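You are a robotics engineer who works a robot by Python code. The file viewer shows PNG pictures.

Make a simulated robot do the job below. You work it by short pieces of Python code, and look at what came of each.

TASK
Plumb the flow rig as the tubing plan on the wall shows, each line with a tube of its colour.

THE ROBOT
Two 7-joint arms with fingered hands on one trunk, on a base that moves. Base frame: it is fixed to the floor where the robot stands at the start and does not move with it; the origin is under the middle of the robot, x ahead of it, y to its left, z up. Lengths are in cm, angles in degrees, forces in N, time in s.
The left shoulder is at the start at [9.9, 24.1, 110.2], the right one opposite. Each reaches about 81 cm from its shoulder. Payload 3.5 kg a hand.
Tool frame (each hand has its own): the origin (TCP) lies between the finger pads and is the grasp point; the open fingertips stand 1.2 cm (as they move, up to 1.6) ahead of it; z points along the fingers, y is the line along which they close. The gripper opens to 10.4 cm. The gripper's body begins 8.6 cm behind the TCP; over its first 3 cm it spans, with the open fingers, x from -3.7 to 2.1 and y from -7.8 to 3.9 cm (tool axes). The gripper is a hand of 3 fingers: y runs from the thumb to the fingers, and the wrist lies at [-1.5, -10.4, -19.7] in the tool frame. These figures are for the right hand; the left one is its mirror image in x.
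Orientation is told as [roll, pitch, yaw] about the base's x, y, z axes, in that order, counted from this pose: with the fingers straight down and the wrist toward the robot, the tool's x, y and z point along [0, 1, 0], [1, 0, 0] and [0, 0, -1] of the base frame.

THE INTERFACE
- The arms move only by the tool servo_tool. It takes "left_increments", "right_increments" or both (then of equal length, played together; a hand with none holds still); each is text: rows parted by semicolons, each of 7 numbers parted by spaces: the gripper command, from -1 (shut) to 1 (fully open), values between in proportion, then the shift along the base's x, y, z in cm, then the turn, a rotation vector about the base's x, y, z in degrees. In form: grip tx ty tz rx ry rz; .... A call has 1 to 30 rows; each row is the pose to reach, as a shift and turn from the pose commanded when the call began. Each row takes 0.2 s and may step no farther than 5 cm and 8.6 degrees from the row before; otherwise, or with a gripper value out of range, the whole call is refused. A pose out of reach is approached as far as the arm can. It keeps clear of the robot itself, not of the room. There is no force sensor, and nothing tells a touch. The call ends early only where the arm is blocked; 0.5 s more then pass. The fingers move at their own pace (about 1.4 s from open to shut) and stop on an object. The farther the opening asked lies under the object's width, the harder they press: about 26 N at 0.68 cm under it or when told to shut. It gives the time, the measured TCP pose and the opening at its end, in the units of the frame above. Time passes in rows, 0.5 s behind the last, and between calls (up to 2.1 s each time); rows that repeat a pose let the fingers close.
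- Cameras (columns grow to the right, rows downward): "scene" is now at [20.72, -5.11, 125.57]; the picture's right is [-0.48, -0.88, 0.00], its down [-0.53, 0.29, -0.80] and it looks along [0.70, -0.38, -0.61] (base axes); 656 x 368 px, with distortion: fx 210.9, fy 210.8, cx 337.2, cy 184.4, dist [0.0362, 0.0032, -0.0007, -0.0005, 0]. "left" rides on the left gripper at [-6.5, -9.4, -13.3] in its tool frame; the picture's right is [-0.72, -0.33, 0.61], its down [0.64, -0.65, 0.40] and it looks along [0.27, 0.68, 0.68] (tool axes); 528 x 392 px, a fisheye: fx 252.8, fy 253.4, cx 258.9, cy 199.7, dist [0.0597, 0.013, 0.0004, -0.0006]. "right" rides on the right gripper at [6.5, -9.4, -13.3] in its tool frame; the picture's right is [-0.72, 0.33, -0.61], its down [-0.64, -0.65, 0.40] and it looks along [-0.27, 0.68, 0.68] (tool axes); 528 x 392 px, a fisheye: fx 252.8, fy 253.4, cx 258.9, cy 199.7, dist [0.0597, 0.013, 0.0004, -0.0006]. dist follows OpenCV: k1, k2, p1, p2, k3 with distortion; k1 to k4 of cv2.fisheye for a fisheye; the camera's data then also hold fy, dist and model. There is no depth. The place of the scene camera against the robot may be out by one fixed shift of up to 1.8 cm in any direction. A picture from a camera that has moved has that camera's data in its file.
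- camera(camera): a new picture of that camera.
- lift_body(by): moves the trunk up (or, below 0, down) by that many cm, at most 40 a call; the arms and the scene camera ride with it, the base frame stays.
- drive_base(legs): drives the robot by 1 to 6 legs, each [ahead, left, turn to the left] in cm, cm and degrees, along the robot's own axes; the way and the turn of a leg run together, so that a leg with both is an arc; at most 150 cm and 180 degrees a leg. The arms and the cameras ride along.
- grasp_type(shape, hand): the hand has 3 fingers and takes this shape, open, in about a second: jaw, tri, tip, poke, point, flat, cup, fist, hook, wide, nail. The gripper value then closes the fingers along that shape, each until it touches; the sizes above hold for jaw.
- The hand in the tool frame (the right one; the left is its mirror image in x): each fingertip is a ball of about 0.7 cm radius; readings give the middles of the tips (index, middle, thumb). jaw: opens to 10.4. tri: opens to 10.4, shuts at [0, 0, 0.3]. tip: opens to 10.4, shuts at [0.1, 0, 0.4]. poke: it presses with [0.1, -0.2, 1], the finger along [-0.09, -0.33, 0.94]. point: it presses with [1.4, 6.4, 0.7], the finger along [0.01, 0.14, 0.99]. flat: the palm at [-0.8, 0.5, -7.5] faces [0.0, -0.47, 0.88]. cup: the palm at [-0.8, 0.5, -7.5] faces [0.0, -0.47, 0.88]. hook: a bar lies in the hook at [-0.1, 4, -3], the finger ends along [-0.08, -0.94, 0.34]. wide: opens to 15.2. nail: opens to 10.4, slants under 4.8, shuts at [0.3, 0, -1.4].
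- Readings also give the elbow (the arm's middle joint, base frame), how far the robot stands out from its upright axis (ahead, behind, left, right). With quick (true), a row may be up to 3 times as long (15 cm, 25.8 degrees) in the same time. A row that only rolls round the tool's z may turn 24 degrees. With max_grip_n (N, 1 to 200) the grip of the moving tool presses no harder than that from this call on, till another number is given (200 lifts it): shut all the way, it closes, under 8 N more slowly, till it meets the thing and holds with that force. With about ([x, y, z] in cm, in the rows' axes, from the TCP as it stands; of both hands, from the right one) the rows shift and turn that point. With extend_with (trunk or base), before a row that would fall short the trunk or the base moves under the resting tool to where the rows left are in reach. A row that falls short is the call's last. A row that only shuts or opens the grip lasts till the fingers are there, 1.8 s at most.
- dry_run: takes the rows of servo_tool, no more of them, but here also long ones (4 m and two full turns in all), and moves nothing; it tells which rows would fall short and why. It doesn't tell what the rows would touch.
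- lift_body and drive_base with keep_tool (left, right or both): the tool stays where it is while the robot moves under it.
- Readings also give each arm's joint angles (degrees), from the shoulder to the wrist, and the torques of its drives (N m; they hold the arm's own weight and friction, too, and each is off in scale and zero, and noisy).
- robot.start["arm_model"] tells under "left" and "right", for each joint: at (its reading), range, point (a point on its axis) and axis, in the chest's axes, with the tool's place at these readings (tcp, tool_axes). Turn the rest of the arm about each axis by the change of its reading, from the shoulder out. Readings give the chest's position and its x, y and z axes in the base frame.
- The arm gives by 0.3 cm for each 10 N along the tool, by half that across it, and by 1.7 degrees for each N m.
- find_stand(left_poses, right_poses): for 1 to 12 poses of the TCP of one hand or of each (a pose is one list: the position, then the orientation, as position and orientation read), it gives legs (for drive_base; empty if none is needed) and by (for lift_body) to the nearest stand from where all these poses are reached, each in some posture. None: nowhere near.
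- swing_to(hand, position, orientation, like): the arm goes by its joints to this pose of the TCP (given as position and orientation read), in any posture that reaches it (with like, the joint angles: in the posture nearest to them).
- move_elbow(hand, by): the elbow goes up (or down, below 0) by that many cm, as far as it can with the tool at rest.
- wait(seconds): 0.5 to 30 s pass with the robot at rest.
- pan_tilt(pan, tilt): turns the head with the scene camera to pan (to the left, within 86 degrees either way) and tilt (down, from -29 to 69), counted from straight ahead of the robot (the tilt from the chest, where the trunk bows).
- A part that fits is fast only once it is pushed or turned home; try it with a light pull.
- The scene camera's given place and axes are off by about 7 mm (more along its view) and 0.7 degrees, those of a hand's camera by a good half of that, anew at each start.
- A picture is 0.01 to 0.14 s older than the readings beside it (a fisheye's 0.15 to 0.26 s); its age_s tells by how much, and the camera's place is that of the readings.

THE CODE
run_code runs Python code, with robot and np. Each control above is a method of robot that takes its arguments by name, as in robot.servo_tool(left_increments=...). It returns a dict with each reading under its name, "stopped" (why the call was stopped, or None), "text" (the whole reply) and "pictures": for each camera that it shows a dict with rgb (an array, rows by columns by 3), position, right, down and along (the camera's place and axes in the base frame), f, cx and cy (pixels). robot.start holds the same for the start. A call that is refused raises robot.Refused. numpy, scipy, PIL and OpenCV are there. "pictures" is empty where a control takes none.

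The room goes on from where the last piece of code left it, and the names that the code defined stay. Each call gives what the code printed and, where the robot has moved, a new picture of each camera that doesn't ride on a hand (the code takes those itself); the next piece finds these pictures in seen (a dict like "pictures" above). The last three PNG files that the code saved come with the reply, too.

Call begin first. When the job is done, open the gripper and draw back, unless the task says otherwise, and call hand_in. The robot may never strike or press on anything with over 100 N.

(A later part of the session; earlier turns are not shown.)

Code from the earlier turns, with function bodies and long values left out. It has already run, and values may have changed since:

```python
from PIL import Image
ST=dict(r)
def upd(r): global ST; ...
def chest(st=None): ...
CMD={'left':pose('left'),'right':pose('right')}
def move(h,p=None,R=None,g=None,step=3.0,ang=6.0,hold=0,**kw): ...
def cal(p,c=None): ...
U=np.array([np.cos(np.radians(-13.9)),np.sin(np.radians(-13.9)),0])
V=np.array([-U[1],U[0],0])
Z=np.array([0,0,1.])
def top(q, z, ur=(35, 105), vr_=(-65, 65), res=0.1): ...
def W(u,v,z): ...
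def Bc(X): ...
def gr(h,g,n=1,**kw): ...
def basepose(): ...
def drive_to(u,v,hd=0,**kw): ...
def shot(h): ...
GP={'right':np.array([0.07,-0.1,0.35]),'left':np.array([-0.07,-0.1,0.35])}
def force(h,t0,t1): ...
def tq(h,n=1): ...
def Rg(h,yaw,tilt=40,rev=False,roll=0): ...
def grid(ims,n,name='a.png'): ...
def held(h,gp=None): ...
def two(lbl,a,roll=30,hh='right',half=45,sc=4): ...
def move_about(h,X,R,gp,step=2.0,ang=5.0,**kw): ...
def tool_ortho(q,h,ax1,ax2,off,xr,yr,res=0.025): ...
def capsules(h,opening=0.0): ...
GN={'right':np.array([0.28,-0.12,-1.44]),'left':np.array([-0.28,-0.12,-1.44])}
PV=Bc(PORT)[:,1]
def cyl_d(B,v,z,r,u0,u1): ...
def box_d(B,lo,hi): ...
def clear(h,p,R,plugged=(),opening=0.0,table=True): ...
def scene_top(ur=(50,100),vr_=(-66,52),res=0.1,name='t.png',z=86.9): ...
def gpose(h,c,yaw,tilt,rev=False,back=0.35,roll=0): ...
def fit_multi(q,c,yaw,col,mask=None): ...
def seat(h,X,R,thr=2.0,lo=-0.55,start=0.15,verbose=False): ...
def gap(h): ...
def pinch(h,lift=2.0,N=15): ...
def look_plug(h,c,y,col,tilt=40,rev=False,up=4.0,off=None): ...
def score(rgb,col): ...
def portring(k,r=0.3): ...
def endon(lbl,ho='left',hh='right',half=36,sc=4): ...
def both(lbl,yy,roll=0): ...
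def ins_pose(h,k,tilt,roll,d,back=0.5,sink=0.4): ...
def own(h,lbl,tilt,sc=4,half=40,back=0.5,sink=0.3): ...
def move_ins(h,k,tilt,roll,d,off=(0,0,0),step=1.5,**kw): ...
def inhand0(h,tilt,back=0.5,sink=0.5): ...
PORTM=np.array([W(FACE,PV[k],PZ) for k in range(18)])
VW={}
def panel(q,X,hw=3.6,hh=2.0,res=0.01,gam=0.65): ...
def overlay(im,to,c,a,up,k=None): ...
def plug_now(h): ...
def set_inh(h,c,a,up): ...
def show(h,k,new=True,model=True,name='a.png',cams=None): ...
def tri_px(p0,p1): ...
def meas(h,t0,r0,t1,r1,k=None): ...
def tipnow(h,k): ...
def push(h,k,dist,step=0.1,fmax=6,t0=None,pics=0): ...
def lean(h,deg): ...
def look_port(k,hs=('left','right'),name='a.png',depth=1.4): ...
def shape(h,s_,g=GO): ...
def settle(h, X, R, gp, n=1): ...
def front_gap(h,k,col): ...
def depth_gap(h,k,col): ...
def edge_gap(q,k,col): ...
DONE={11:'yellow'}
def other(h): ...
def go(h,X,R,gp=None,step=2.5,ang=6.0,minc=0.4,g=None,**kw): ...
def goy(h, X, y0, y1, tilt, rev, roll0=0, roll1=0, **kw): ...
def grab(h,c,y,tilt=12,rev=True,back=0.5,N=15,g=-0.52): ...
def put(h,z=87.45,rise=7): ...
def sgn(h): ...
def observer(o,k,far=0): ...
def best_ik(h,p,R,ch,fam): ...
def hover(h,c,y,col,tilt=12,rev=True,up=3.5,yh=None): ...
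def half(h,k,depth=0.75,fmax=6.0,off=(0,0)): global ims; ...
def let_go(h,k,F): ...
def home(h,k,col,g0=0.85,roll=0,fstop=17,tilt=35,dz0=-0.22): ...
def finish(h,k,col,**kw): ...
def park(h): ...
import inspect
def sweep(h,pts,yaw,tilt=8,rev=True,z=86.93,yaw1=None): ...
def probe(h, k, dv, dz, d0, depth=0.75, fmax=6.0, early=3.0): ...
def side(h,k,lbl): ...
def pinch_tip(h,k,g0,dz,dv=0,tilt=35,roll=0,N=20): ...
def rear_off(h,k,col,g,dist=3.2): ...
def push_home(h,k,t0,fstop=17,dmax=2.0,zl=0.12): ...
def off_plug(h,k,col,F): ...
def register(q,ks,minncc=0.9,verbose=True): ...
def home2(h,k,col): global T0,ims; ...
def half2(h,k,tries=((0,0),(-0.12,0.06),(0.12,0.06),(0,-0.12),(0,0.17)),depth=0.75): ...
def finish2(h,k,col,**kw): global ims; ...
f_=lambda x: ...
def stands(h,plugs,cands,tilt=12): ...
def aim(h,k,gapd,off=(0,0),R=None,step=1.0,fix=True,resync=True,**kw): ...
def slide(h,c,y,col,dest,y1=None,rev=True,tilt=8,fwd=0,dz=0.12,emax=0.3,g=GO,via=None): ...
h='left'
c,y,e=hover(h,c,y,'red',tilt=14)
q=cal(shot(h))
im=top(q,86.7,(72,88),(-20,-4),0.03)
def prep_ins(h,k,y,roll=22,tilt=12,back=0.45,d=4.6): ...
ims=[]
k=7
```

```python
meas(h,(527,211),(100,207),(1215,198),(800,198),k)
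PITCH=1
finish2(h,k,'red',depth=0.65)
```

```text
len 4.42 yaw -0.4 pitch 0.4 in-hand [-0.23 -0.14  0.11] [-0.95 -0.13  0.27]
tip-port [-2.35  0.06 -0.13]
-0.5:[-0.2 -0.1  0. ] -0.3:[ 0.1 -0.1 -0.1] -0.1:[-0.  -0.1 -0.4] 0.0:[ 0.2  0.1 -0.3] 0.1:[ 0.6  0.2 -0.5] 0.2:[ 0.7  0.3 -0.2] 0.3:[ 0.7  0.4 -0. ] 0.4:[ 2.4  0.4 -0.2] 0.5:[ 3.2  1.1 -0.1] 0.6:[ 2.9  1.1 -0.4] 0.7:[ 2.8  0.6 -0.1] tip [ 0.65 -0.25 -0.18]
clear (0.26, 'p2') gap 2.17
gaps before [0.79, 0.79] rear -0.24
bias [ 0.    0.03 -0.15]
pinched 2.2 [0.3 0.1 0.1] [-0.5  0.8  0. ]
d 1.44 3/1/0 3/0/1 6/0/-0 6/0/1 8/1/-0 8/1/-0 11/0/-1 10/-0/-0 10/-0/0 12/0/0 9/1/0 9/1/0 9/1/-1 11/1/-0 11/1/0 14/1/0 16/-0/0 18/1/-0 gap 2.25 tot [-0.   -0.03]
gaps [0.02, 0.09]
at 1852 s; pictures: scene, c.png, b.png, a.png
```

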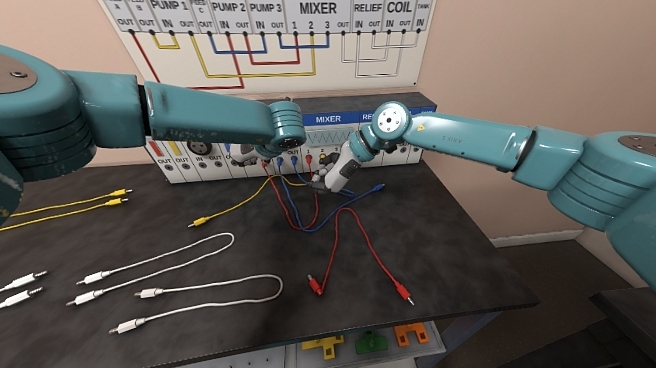

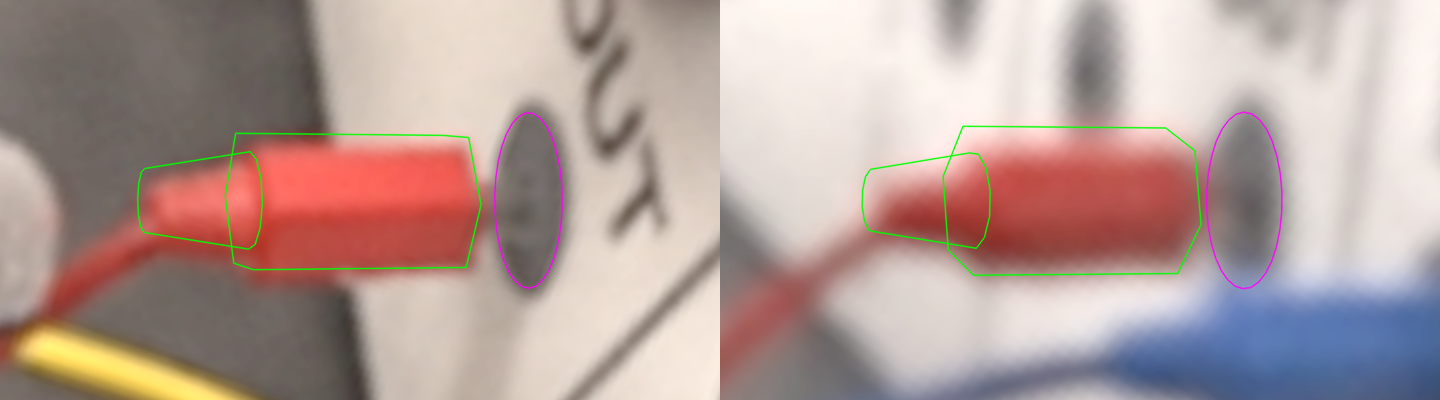

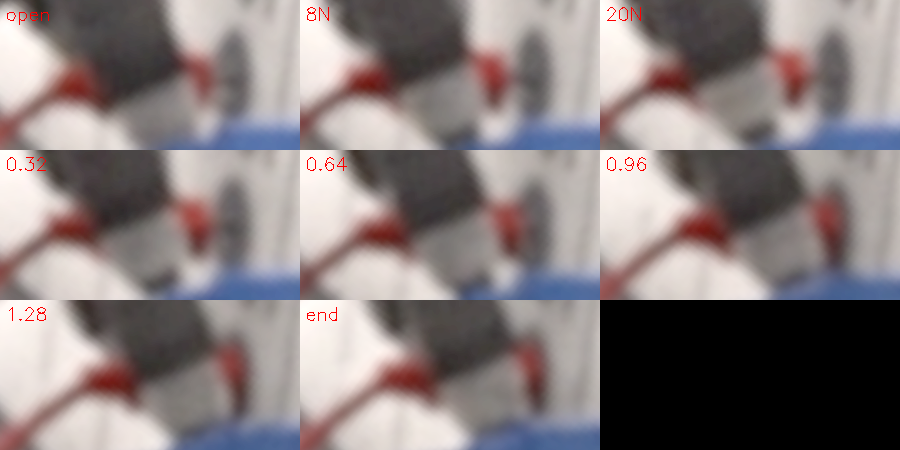

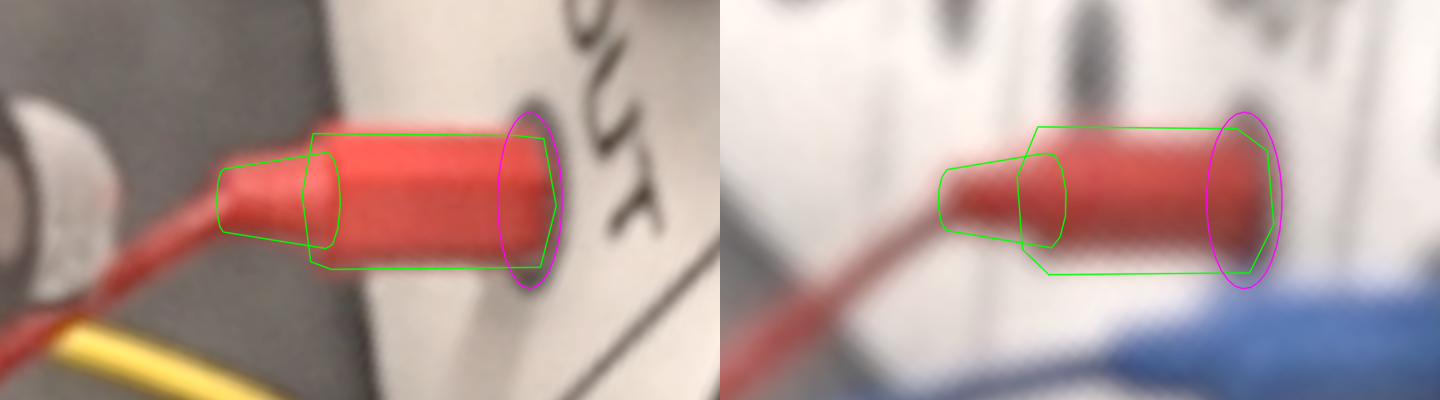

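```python
DONE[7]='red';park('left')
q=scene_top((48,100),(-66,20),0.08)
```

```text
at 1859 s; pictures: scene, t.png
```

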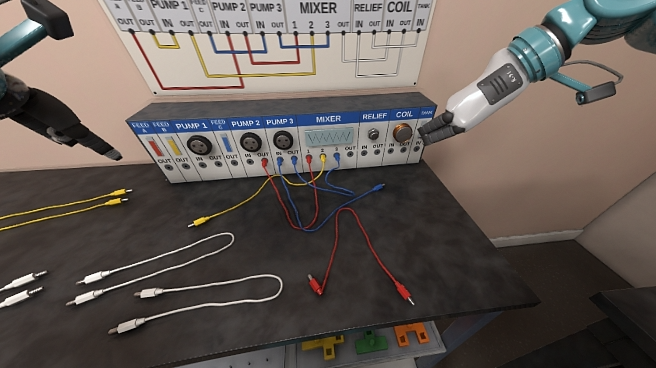

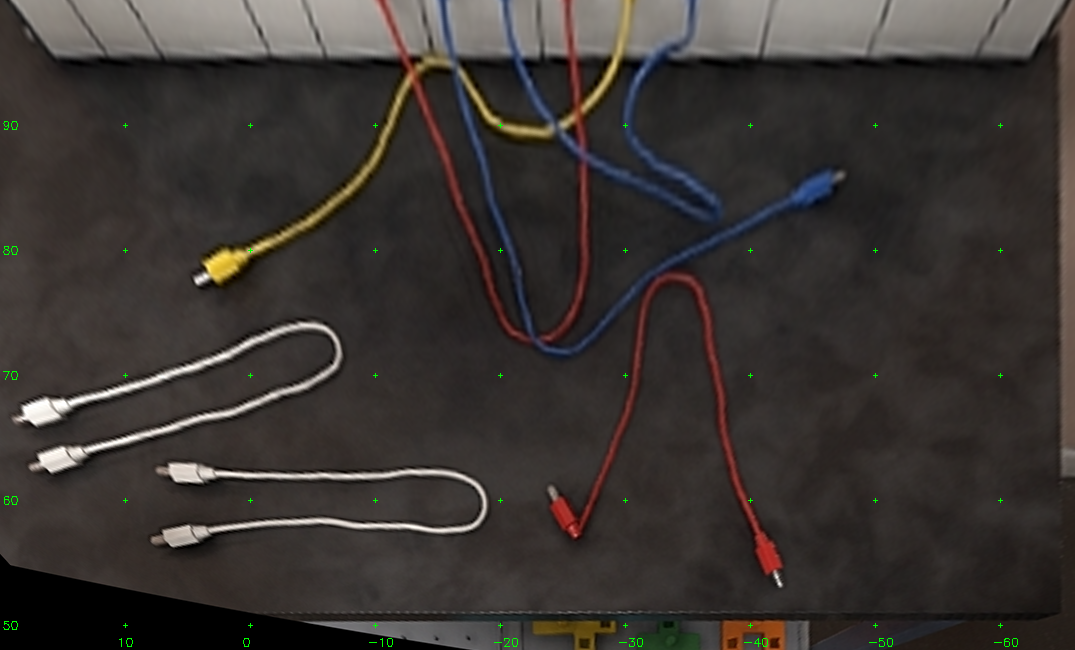

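```python
stands('left',[(59,-25,25),(68,-15.5,45),(68,-15.5,55)],[basepose(),(21,-30,-10),(18,-30,-10)],10)
h='left';ims=[]
drive_to(20,-30,-10)
go(h,W(66,-14,102),Rg(h,20,15,True),gp=np.zeros(3))
slide(h,W(59,-25,87),25,'red',W(68,-15.3,87),55,fwd=0.45,dz=0.2,g=-0.54,via=[(63,-20.5,45)])
c,y,e=hover(h,W(68,-15.3,87),55,'red',tilt=14);grid(ims,2)
```

```text
(np.float64(21.35071942398812), np.float64(-24.3747365129992), -8.1) [17, 16, 16]
(21, -30, -10) [21, 16, 16]
(18, -30, -10) [19, 15, 14]
base [ 19.5 -29.7 -10.2]
plug [ 58.64 -25.52  87.  ] 31.4 fit 0.329
Traceback (most recent call last):
  File "code161", line 5, in <module>
    slide(h,W(59,-25,87),25,'red',W(68,-15.3,87),55,fwd=0.45,dz=0.2,g=-0.54,via=[(63,-20.5,45)])
    ~~~~~^^^^^^^^^^^^^^^^^^^^^^^^^^^^^^^^^^^^^^^^^^^^^^^^^^^^^^^^^^^^^^^^^^^^^^^^^^^^^^^^^^^^^^^
  File "code155", line 8, in slide
    if e>emax or np.linalg.norm(c2-c)>2.0 or abs(y2-y)>30: grid(ims,3,'b.png');raise RuntimeError('poor fit')
                                                                               ^^^^^^^^^^^^^^^^^^^^^^^^^^^^^^
RuntimeError: poor fit
at 1866 s; pictures: scene, b.png
```

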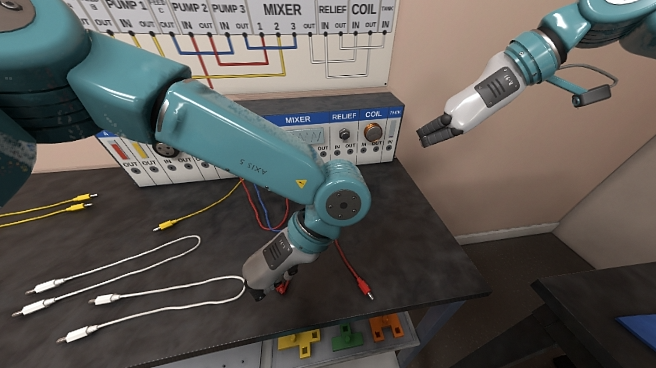

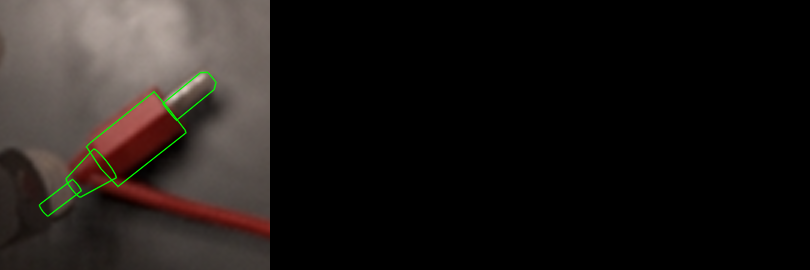

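```python
ims=[]
slide(h,W(58.7,-25.4,87),28,'red',W(68,-15.3,87),55,fwd=0.45,dz=0.2,g=-0.54,via=[(63,-20.5,45)],emax=0.4)
c,y,e=hover(h,W(68,-15.3,87),55,'red',tilt=14);grid(ims,2)
```

```text
plug [ 58.71 -25.36  87.  ] 27.7 fit 0.307
gap 1.68
gap 1.66
plug [ 68.1  -15.69  87.  ] 54.9 fit 0.257
at 1886 s; pictures: scene, a.png
```

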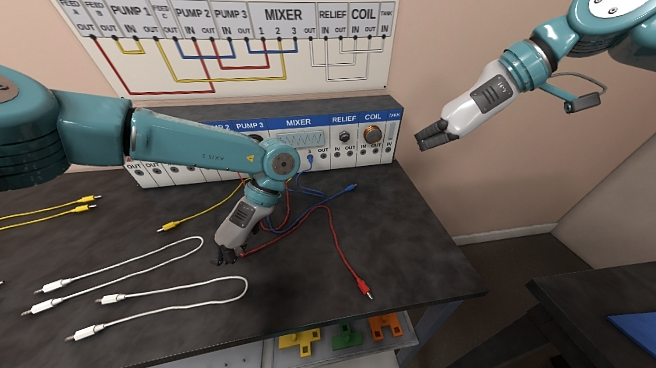

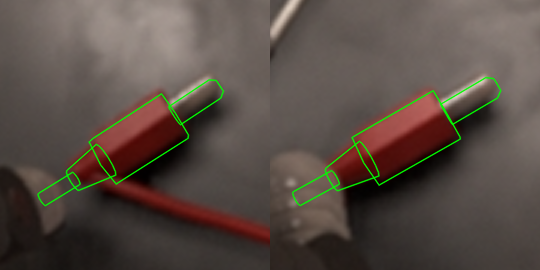

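```python
ims=[];grab(h,c,y,tilt=14,back=0.5);grid(ims,1,'b.png')
go(h,W(72,-12,92),Rg(h,25,14,True,-8),step=1.5,ang=4)
drive_to(21,-19,-8,keep_tool='left');print(Bc(held(h)),gap(h))
k=6;PITCH=0
prep_ins(h,k,25,tilt=14)
```

```text
touch dz -0.25 [0.8, -0.7, 0.2, -0.3, -1.3, -2.5] z 86.71
gap 2.48 2.43
base [ 21. -19.  -8.]
[ 72.18 -11.96  91.83] 2.36
gap 2.38 [111.1, 18.6, -116.7, 62.7, -89.1, 79.3, -31.6]
reg [4, 5] [-0.02  0.02  0.06 -0.01  0.02  0.  ] res 0.1
model tip/rear px [[[511, 199], [80, 202]], [[1217, 199], [798, 202]]]
at 1915 s; pictures: scene, b.png, a.png
```

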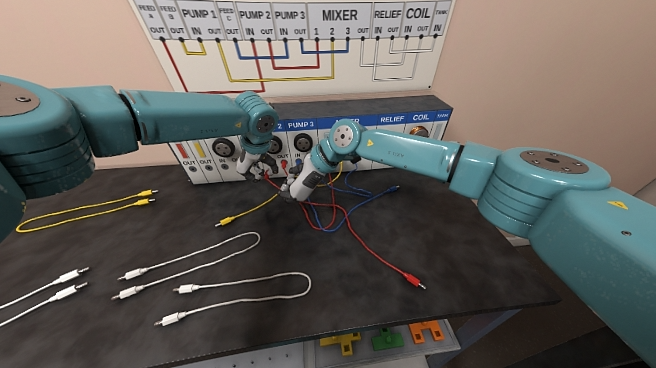

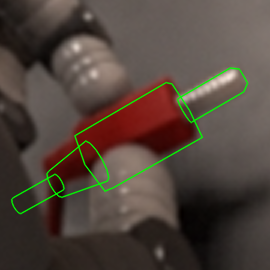

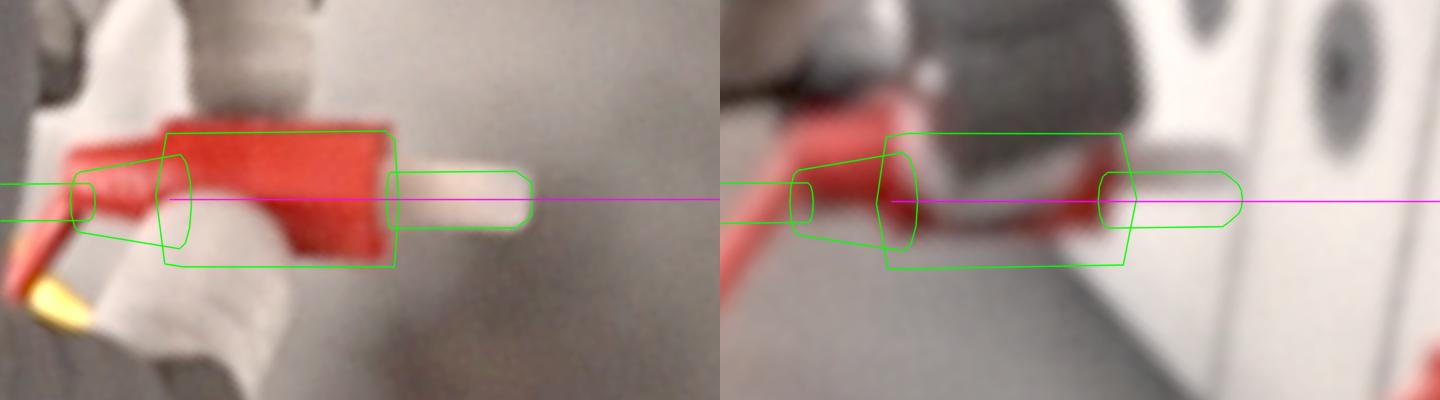

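```python
def check(h,k,d=2.2,dep=0.7):
    aim(h,k,d);upd(robot.wait(seconds=1.0));show(h,k);print(clear(h,CMD[h][0]+U*(d+dep),CMD[h][1],DONE,0.2),ST[h+'_joint angles'],gap(h))
meas(h,(514,197),(78,178),(1215,168),(792,148),k)
check(h,k)
```

```text
len 4.37 yaw -2.4 pitch -1.3 in-hand [-0.46 -0.09  0.07] [-0.96 -0.03  0.28]
tip-port [-3.36 -0.03  0.35]
reg [5] [ 0.02  0.01  0.08 -0.02  0.02  0.  ] res 0.02
model tip/rear px [[[511, 201], [78, 198]], [[1215, 201], [801, 197]]]
(0.36, 'p2') [109.9, 16.8, -116.6, 58.6, -89.4, 78.7, -31.0] 2.37
at 1917 s; pictures: scene, a.png
```

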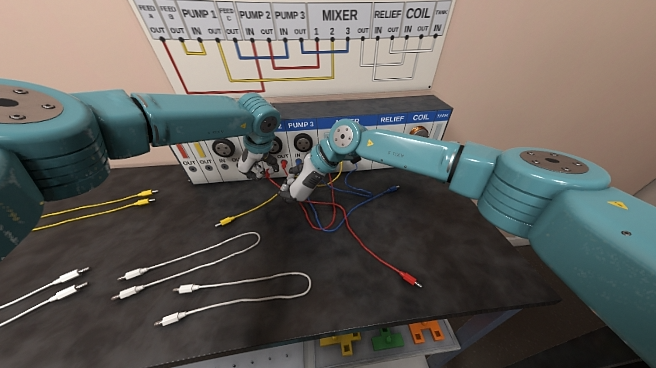

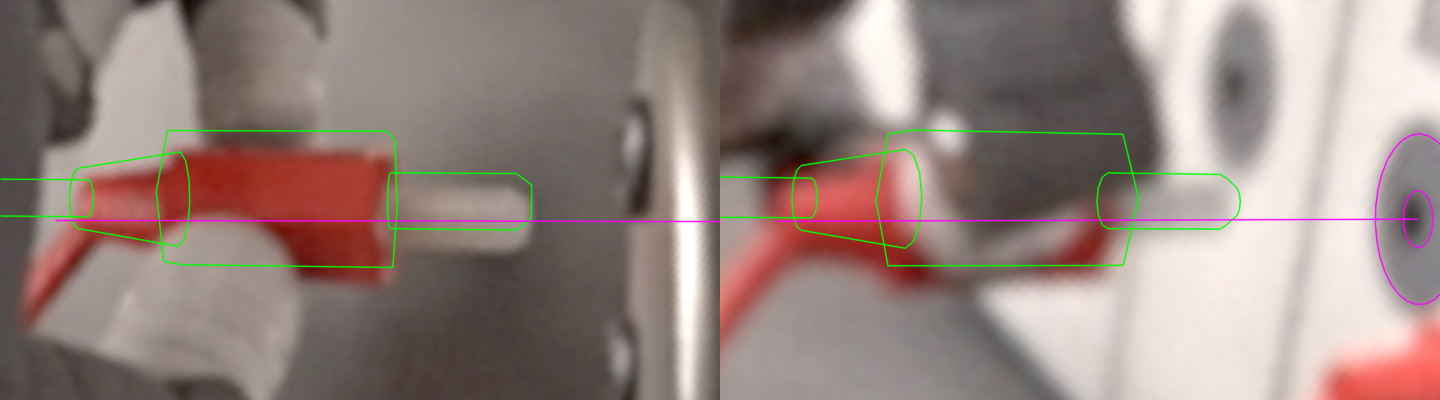

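```python
meas(h,(513,219),(85,212),(1205,208),(790,208),k)
finish2(h,k,'red',depth=0.65)
```

```text
len 4.38 yaw -0.9 pitch 0.4 in-hand [-0.36 -0.13  0.16] [-0.96 -0.04  0.28]
tip-port [-2.2   0.06  0.08]
-0.5:[ 0.1 -0.1 -0.3] -0.3:[ 0.2  0.2 -0.5] -0.1:[-0.1 -0.1 -0.1] 0.0:[ 0.3 -0.1 -0.3] 0.1:[ 0.7 -0.2  0. ] 0.2:[ 0.3 -0.4  0.3] 0.3:[ 1.3 -0.3 -0.1] 0.4:[ 3.  -0.6  0. ] tip [ 0.64 -0.14  0.05]
-0.5:[ 0.2 -0.2 -0.1] -0.3:[ 0.2  0.1 -0.3] -0.1:[ 0.3  0.1 -0.4] 0.0:[ 0.2 -0.  -0.4] 0.1:[ 0.5  0.4 -0.6] 0.2:[ 1.2  0.6 -0.3] 0.3:[ 2.1  0.4 -0.3] 0.4:[ 2.8  0.6 -0.6] 0.5:[ 3.9 -0.7 -0. ] 0.6:[ 3.2  0.4 -0.3] 0.7:[ 2.8  0.1 -0.2] tip [ 0.72  0.03 -0.08]
clear (0.19, 'p2') gap 2.12
gaps before [0.87, 0.96] rear -0.14
bias [-0.03  0.08  0.17]
pinched 2.4 [-0.7  0.2  0.1] [ 0.7  0.4 -0.3]
d 0.16 2/1/-0 2/1/-2 gap 1.71 tot [-0.01  0.  ]
gaps [0.91, 1.0]
at 1975 s; pictures: scene, c.png, b.png, a.png
```

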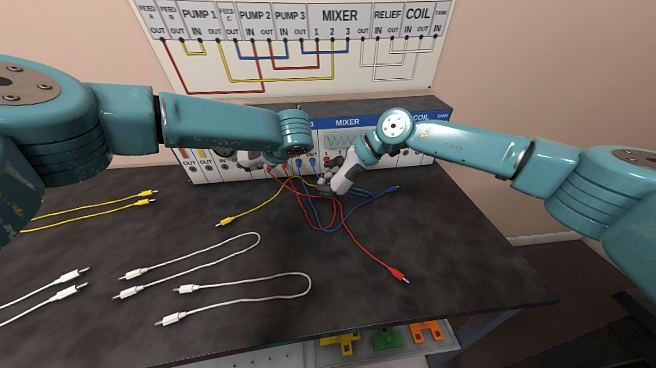

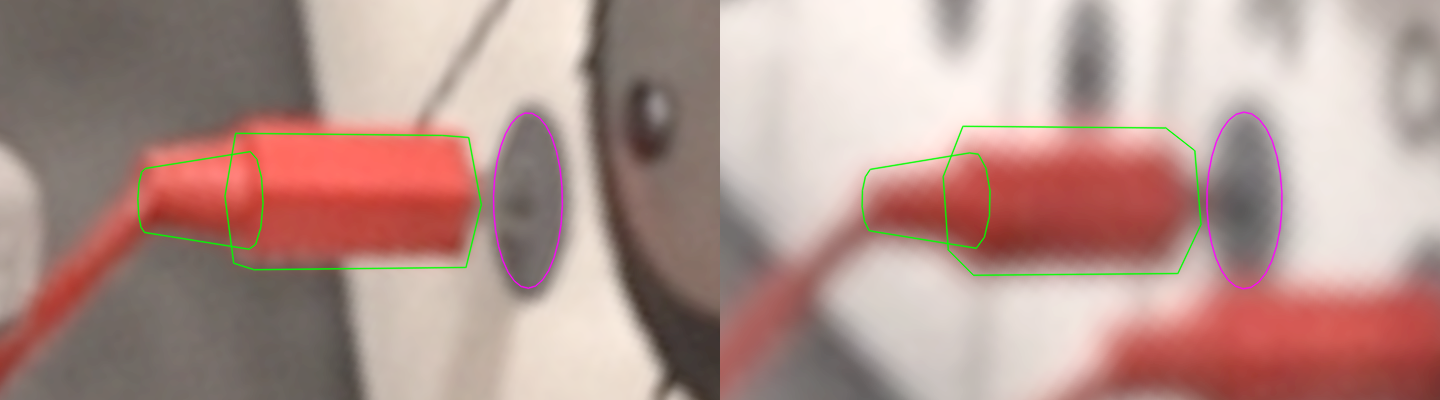

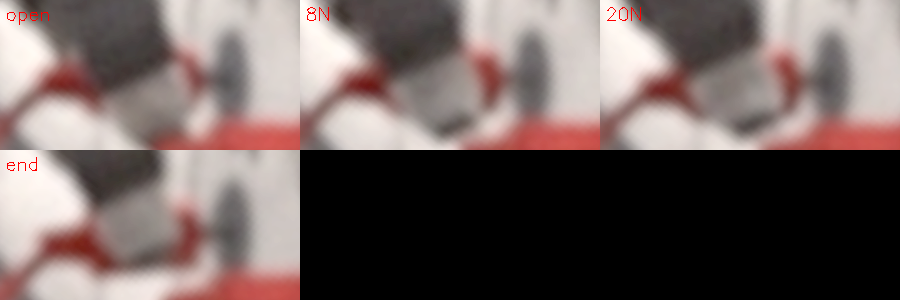

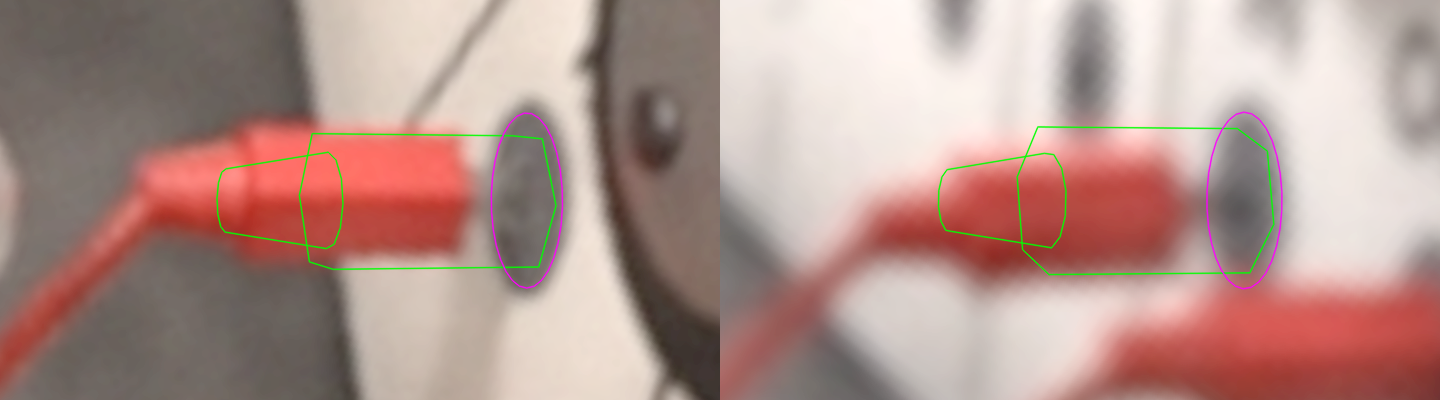

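```python
src=inspect.getsource(pinch_tip).replace("if np.linalg.norm(e)>0.1: move(h,CMD[h][0]+e)","move(h,CMD[h][0]+e*0.5)")
print(src.count('e*0.5'))
def pinch_tip(h,k,g0,dz,dv=0,tilt=35,roll=0,N=20):
    s_=sgn(h);Rt=Rg(h,0,tilt,True,roll*s_)
    Xb=PORTM[k-1]-U*(g0+1.1+0.35)+Z*(dz-0.05)+V*dv
    move_about(h,Xb+Z*3-U*1.0,Rt,GP[h],step=2);move_about(h,Xb+Z*2.0,Rt,GP[h])
    es=[]
    for dz_ in (1.4,1.0,0.6,0.3,0.0):
        move_about(h,Xb+Z*dz_,Rt,GP[h],step=0.6);es.append(Xb+Z*dz_-held(h))
    e=np.mean(es,0);print('bias',Bc(e))
    move(h,CMD[h][0]+e*0.5)
    t0=tq(h,4);side(h,k,'open')
    gr(h,-1,1,max_grip_n=8);upd(robot.wait(seconds=1.0));F1=force(h,t0,tq(h,3));side(h,k,'8N')
    gr(h,-1,1,max_grip_n=N);upd(robot.wait(seconds=1.0))
    F=force(h,t0,tq(h,3));print('pinched',gap(h),F1.round(1),F.round(1));side(h,k,'20N')
    return t0
probe.__defaults__=(0.75,6.0,3.8)
home2(h,k,'red')
```

```text
1
gaps before [0.92, 1.0] rear -0.4
bias [ 0.01 -0.02  0.08]
pinched 2.41 [ 0.7 -0.5  0.1] [-0.1 -0.4  0.5]
d 0.16 2/-1/1 3/-1/3 gap 1.68 tot [0. 0.]
gaps [0.7, 0.86]
at 1997 s; pictures: scene, c.png, b.png, a.png
```

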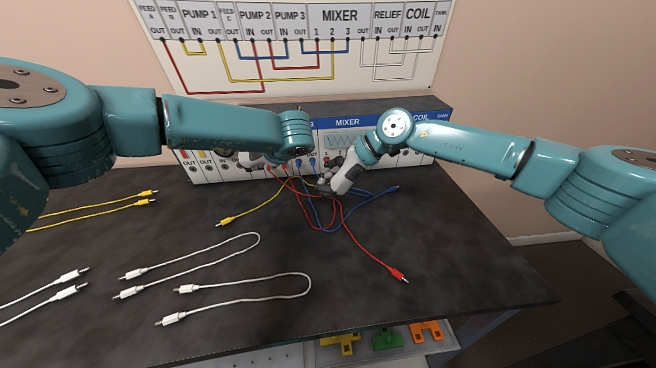

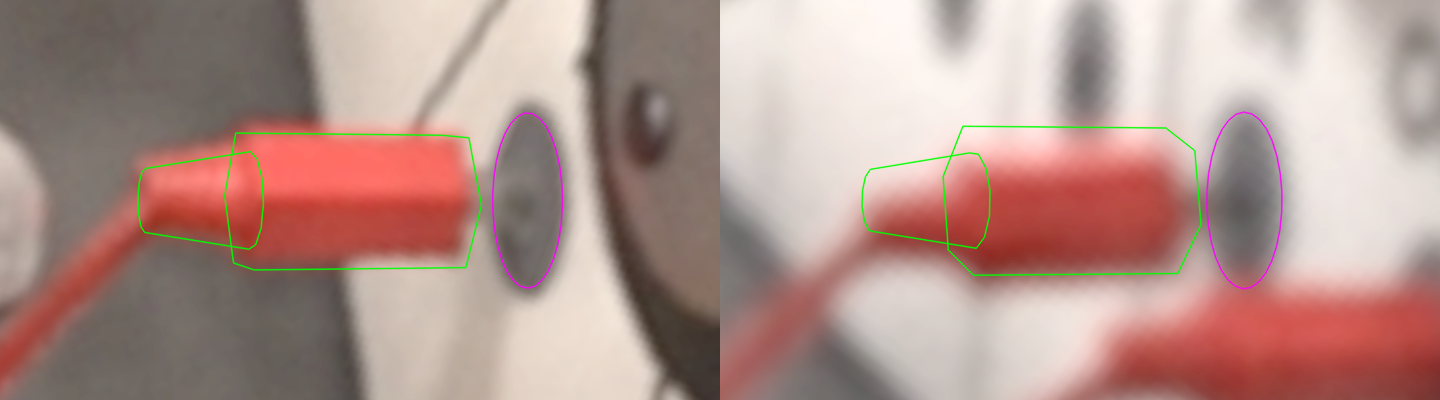

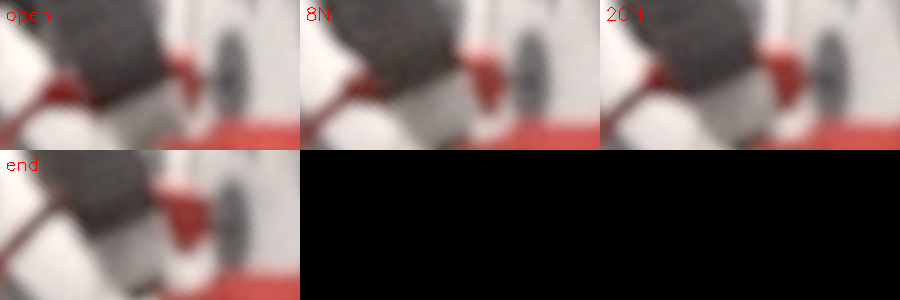

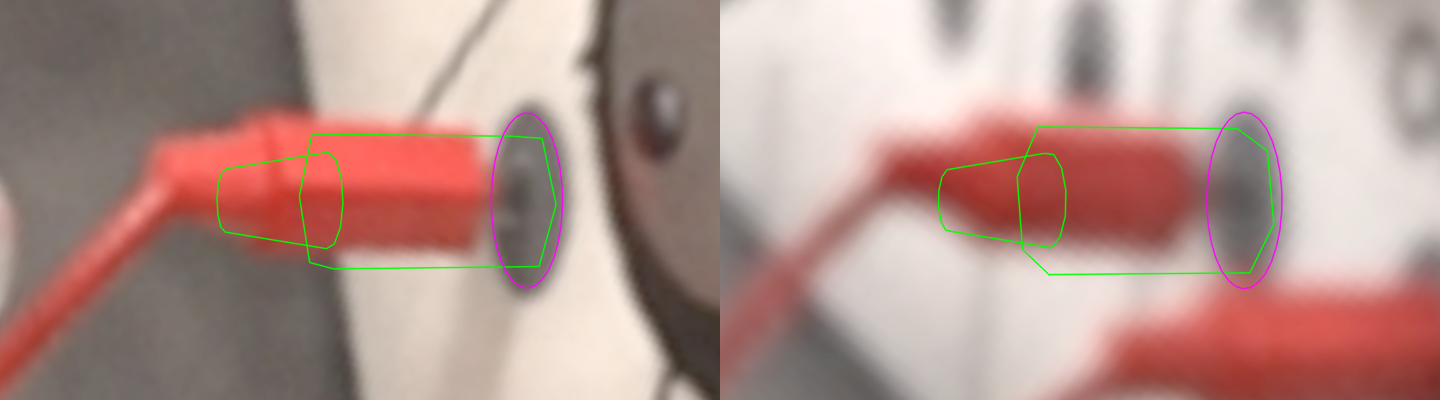

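```python
def home2(h,k,col,roll=0):
    global ims,T0
    o=other(h);s_=sgn(h)
    if abs(Bc(CMD[o][0])[1]-PV[k-1])<12: go(o,CMD[o][0]-V*9*sgn(o)+Z*1.8-U*1.2,CMD[o][1],gp=np.zeros(3))
    if ST[h+'_shape']!='tip':
        move_about(h,PORTM[k-1]-U*10+Z*7,Rg(h,0,25,True,10*s_),GN[h]);shape(h,'tip',-0.53)
    move_about(h,PORTM[k-1]-U*6.5+Z*3.5,Rg(h,0,35,True,0),GP[h],step=2);upd(robot.wait(seconds=0.5))
    look_port(k,(h,o),name='c.png',depth=0.6);gs=[edge_gap(q,k,col) for q in VW['q']];g0=gs[0]
    r=rear_off(h,k,col,g0)[0]+0.08;print('gaps before',gs,'rear',round(r,2))
    if not(-0.1<g0<1.15) or abs(r)>0.6: raise RuntimeError('plug not as expected')
    dz=-0.03+0.5*r
    for tr in range(4):
        ims=[];T0=pinch_tip(h,k,g0,dz,roll=roll);F=force(h,T0,tq(h,2));g_=gap(h)
        if abs(F[2])<2.2 and 1.95<g_<(2.33 if roll==0 else 2.6): break
        gr(h,-0.53,1,max_grip_n=200);upd(robot.wait(seconds=0.5));move(h,CMD[h][0]+Z*2.2,step=1)
        if g_>=2.33 and roll==0: roll=26
        else: dz+=0.15*np.sign(F[2])
        print('again with dz',dz,'roll',roll)
    else: raise RuntimeError('pinch not neutral')
    move(h,CMD[h][0]-Z*np.clip(r*0.4,-0.12,0.12))
    F=push_home(h,k,T0,dmax=g0+1.25);grid(ims,3,'b.png');off_plug(h,k,col,F)
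def off_plug(h,k,col,F):
    move(h,CMD[h][0]-U*min(0.7,max(F[0],0)*0.035),step=0.4)
    gr(h,-0.53,1,max_grip_n=200);upd(robot.wait(seconds=0.6))
    move(h,CMD[h][0]+Z*2.5-U*1.0,step=1);move_about(h,PORTM[k-1]-U*6+Z*3.5,Rg(h,0,35,True,0),GP[h],step=1.5);upd(robot.wait(seconds=0.5))
    look_port(k,(h,other(h)));print('gaps',[edge_gap(q,k,col) for q in VW['q']])
Rt=Rg(h,0,35,True,-26);print(best_ik(h,PORTM[k-1]-U*1.5-Rt@GP[h],Rt,chest(),'B'),clear(h,PORTM[k-1]-U*1.45-Rt@GP[h],Rt,DONE,0))
home2(h,k,'red',roll=26)
```

```text
(39, [104.0, 24.0, -105.0, 71.0, -114.0, 76.0, -11.0]) (0.42, 'p2')
gaps before [0.71, 0.86] rear 0.32
bias [-0.05  0.09  0.01]
pinched 2.21 [-0.7 -0.5  1.6] [-0.4 -0.3  1.3]
d 1.76 -0/-0/-1 1/-0/1 3/-1/1 4/-1/0 5/-1/0 6/-1/-0 7/-0/0 8/-0/0 9/-1/2 11/-0/-0 8/-0/1 9/0/1 9/-0/-0 10/-1/0 8/-1/2 12/-1/-1 13/0/1 14/0/0 17/0/-0 16/0/-0 17/-0/-1 19/-1/-0 gap 2.06 tot [ 0.   -0.12]
gaps [0.05, 0.17]
at 2039 s; pictures: scene, c.png, b.png, a.png
```

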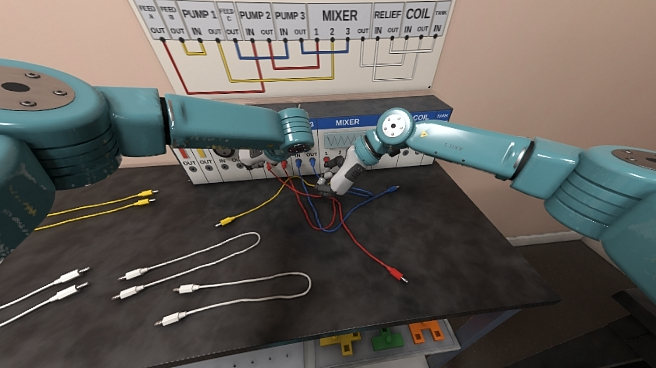

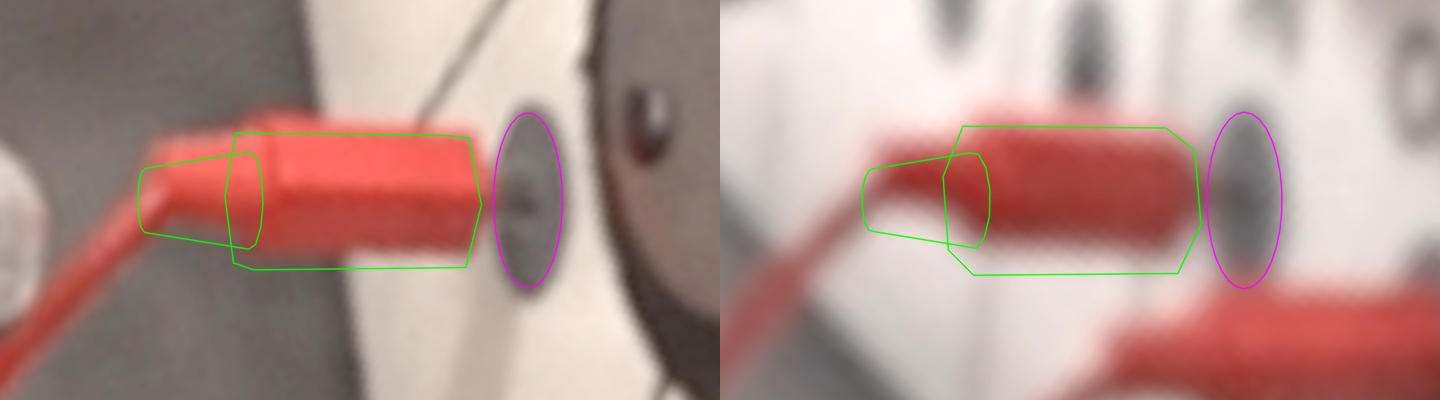

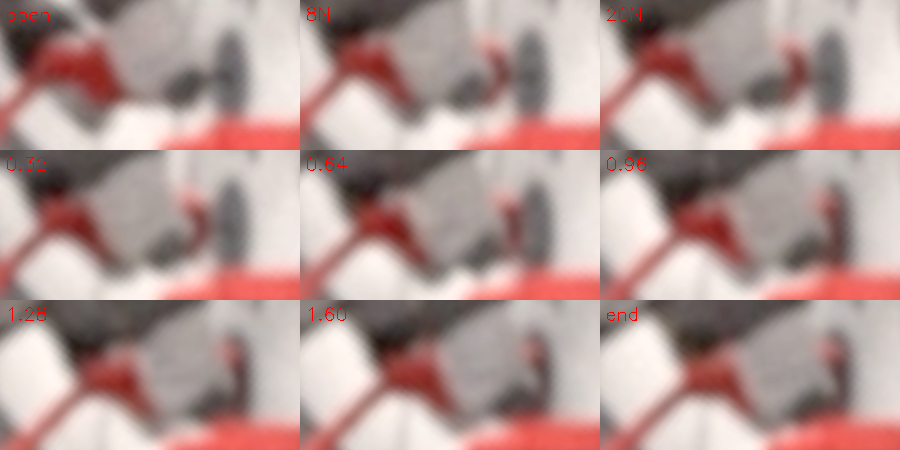

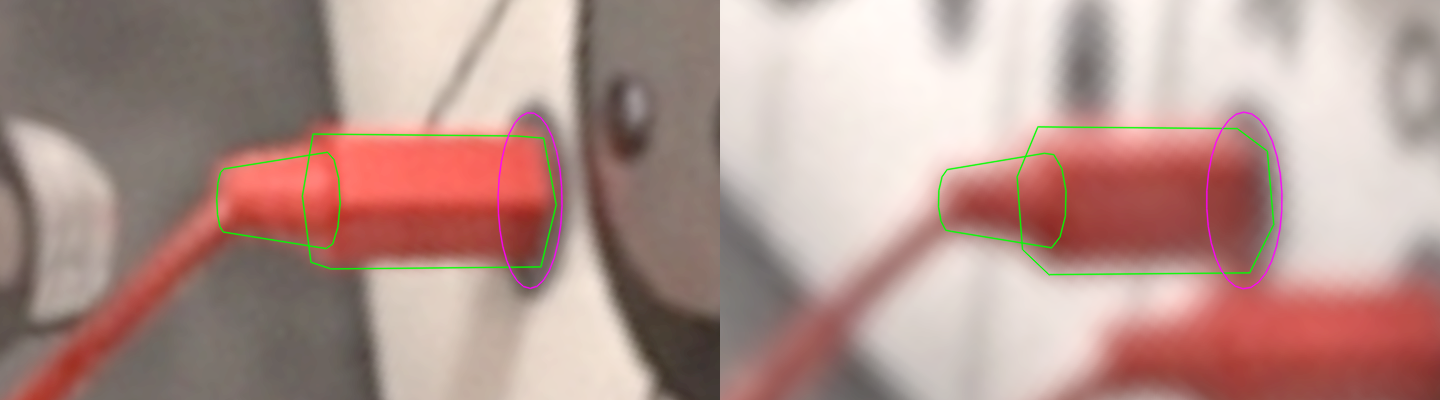

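```python
DONE[6]='red';park('left')
go('right',W(70,-52,112),Rg('right',35,20,True),gp=np.zeros(3))
q=scene_top((48,100),(-66,20),0.08)
```

```text
at 2052 s; pictures: scene, t.png
```

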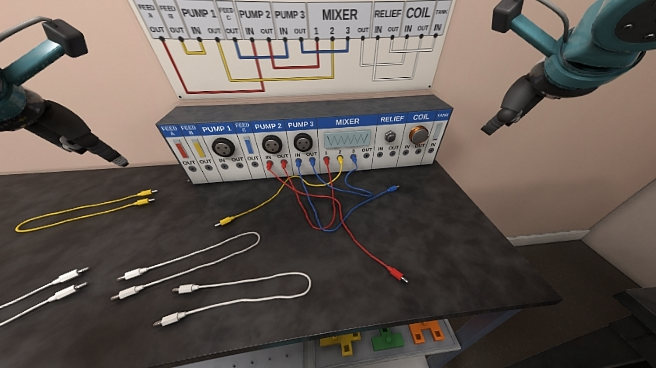

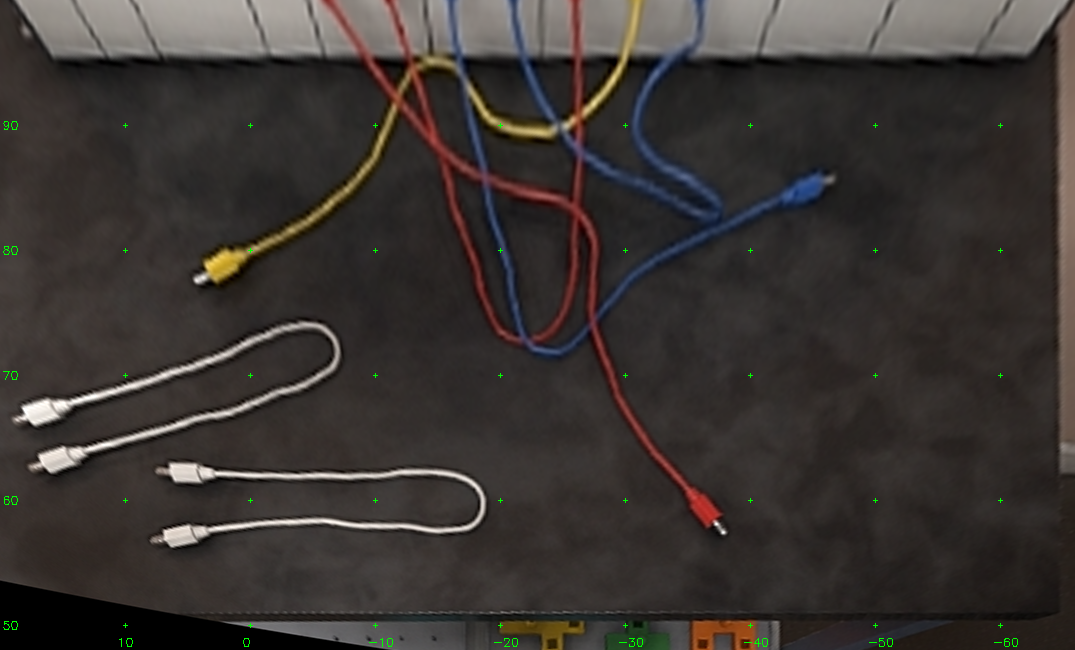

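```python
h='left';ims=[]
stands(h,[(59,-36.5,-142),(57,3,-150),(57.5,-27,-130)],[basepose()])
go(h,W(66,-10,104),Rg(h,-60,15,True),gp=np.zeros(3))
go(h,W(62,-28,102),Rg(h,-120,12,True),gp=np.zeros(3))
c,y,e=hover(h,W(59,-36.5,87),-142,'red');grid(ims,2);print(ST['left_joint angles'])
```

```text
(np.float64(21.007094383865603), np.float64(-18.948382135352936), -7.999999999999998) [33, 8, 11]
plug [ 58.85 -36.55  87.  ] -139.9 fit 0.133
[109.6, 9.4, -111.6, 108.6, -122.4, 41.3, -101.8]
at 2064 s; pictures: scene, a.png
```

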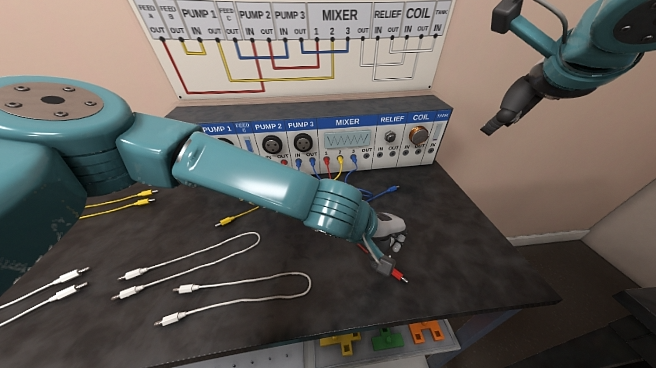

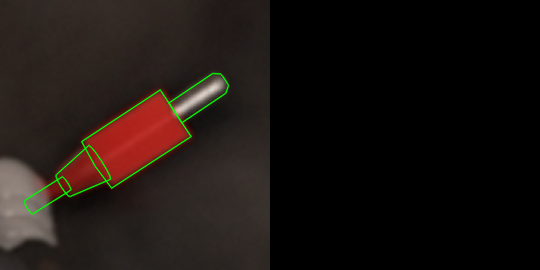

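```python
ims=[];grab(h,c,y);grid(ims,1,'b.png')
go(h,W(58,-34,95),CMD[h][1],step=1.5)
drive_to(15,-19,-8,keep_tool='left')
go(h,W(57,-18,100),Rg(h,-140,12,True),step=2)
go(h,W(57,4,100),Rg(h,-150,12,True),step=2)
print(gap(h),ST['left_joint angles'])
```

```text
touch dz -0.25 [-0.0, -0.1, 0.2, -0.7, 0.6, -2.0] z 86.74
gap 2.45 2.4
base [ 15.  -18.7  -8. ]
Traceback (most recent call last):
  File "code170", line 5, in <module>
    go(h,W(57,4,100),Rg(h,-150,12,True),step=2)
    ~~^^^^^^^^^^^^^^^^^^^^^^^^^^^^^^^^^^^^^^^^^
  File "code84", line 11, in go
    return play(h,rows,**kw)
  File "code9", line 10, in play
    CMD[h]=pose(h); raise RuntimeError('short/stop: %s %s'%(r.get('stopped'),short(r)))
                    ^^^^^^^^^^^^^^^^^^^^^^^^^^^^^^^^^^^^^^^^^^^^^^^^^^^^^^^^^^^^^^^^^^^
RuntimeError: short/stop: None [('left hand out of reach, approached as far as the arm can', 'row 8 (row 8: joint 7 at its end (1 is at the shoulder); short by 1.8 cm and 1.0 degrees)')]
at 2085 s; pictures: scene, b.png
```

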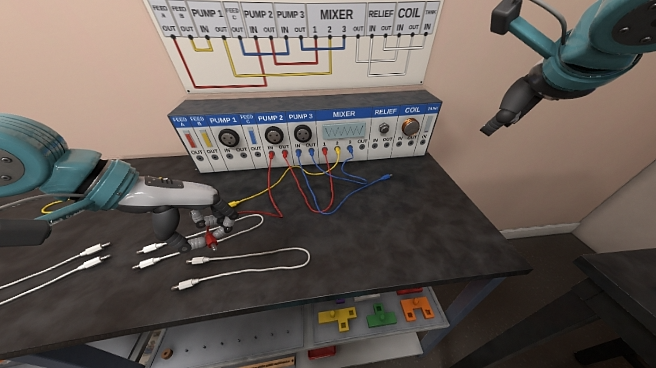

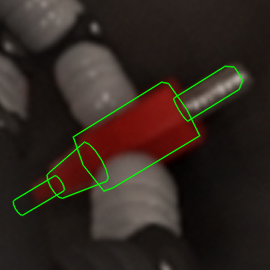

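```python
print(Bc(held(h)),gap(h))
go(h,W(56,-16,98),Rg(h,-130,12,True),step=2)
go(h,W(56,-26,91),Rg(h,-125,12,True),step=2)
put(h)
go(h,W(64,-8,108),Rg(h,-60,15,True),gp=np.zeros(3))
go(h,W(66,8,110),Rg(h,-35,20,True),gp=np.zeros(3))
drive_to(21,-19,3)
q=scene_top((48,100),(-66,20),0.08)
```

```text
[56.94 -3.57 99.87] 2.34
put at [ 56.   -26.    87.45] gap 2.35
base [ 21.7 -18.9   3.1]
at 2100 s; pictures: scene, t.png
```

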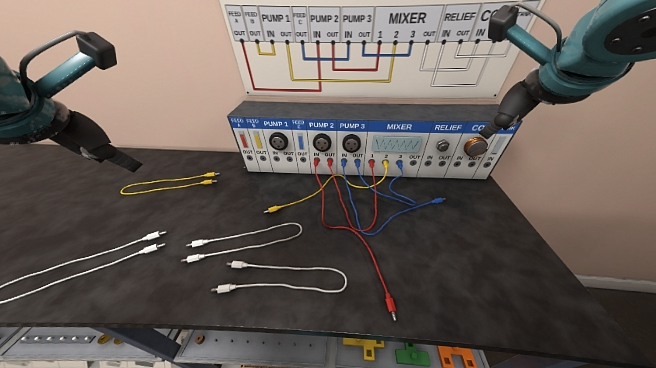

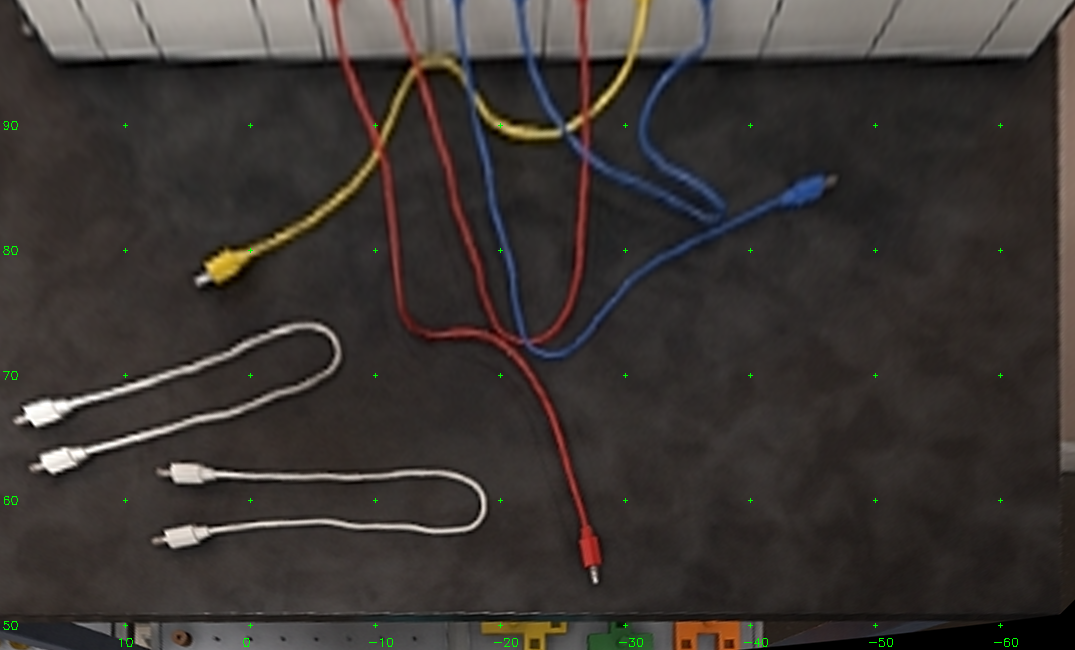

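```python
stands('left',[(85,-44.5,-68),(78,-30,-40),(80,-10,0)],[(21,-33,-15),(23,-33,-20),(23,-30,-25),(24,-33,-12),(23,-33,-28)],14)
print({k:ST[k] for k in ST if 'stand' in k or 'out' in k})
```

```text
(21, -33, -15) [36, 25, 15]
(23, -33, -20) [36, 21, 11]
(23, -30, -25) [35, 20, 8]
(24, -33, -12) [32, 25, 15]
(23, -33, -28) [34, 15, 5]
{'stands out': [56.5, 24.0, 57.3, 53.9], "right joints allow a turn about the tool's z of": [270.0, -80.0], 'right hand out of reach, approached as far as the arm can': 'row 14 (row 14: joint 2 at its end (1 is at the shoulder); short by 0.2 cm and 3.0 degrees)', "left joints allow a turn about the tool's z of": [90.0, -260.0], 'left hand out of reach, approached as far as the arm can': 'row 8 (row 8: joint 7 at its end (1 is at the shoulder); short by 1.8 cm and 1.0 degrees)'}
at 2100 s; pictures: none, as the robot has not moved
```

```python
h='left';ims=[]
go('right',W(68,-46,114),Rg('right',35,20,True),gp=np.zeros(3))
drive_to(21,-33,-12)
go(h,W(76,-30,104),Rg(h,-60,15,True),gp=np.zeros(3))
c,y,e=hover(h,W(85,-44.5,87),-68,'blue',tilt=14);grid(ims,2);print(ST['left_joint angles'])
```

```text
base [ 20.5 -33.  -12. ]
plug [ 84.46 -44.69  87.  ] -69.7 fit 0.167
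[98.0, 10.5, -101.7, 76.1, -129.2, 75.5, -66.4]
at 2110 s; pictures: scene, a.png
```

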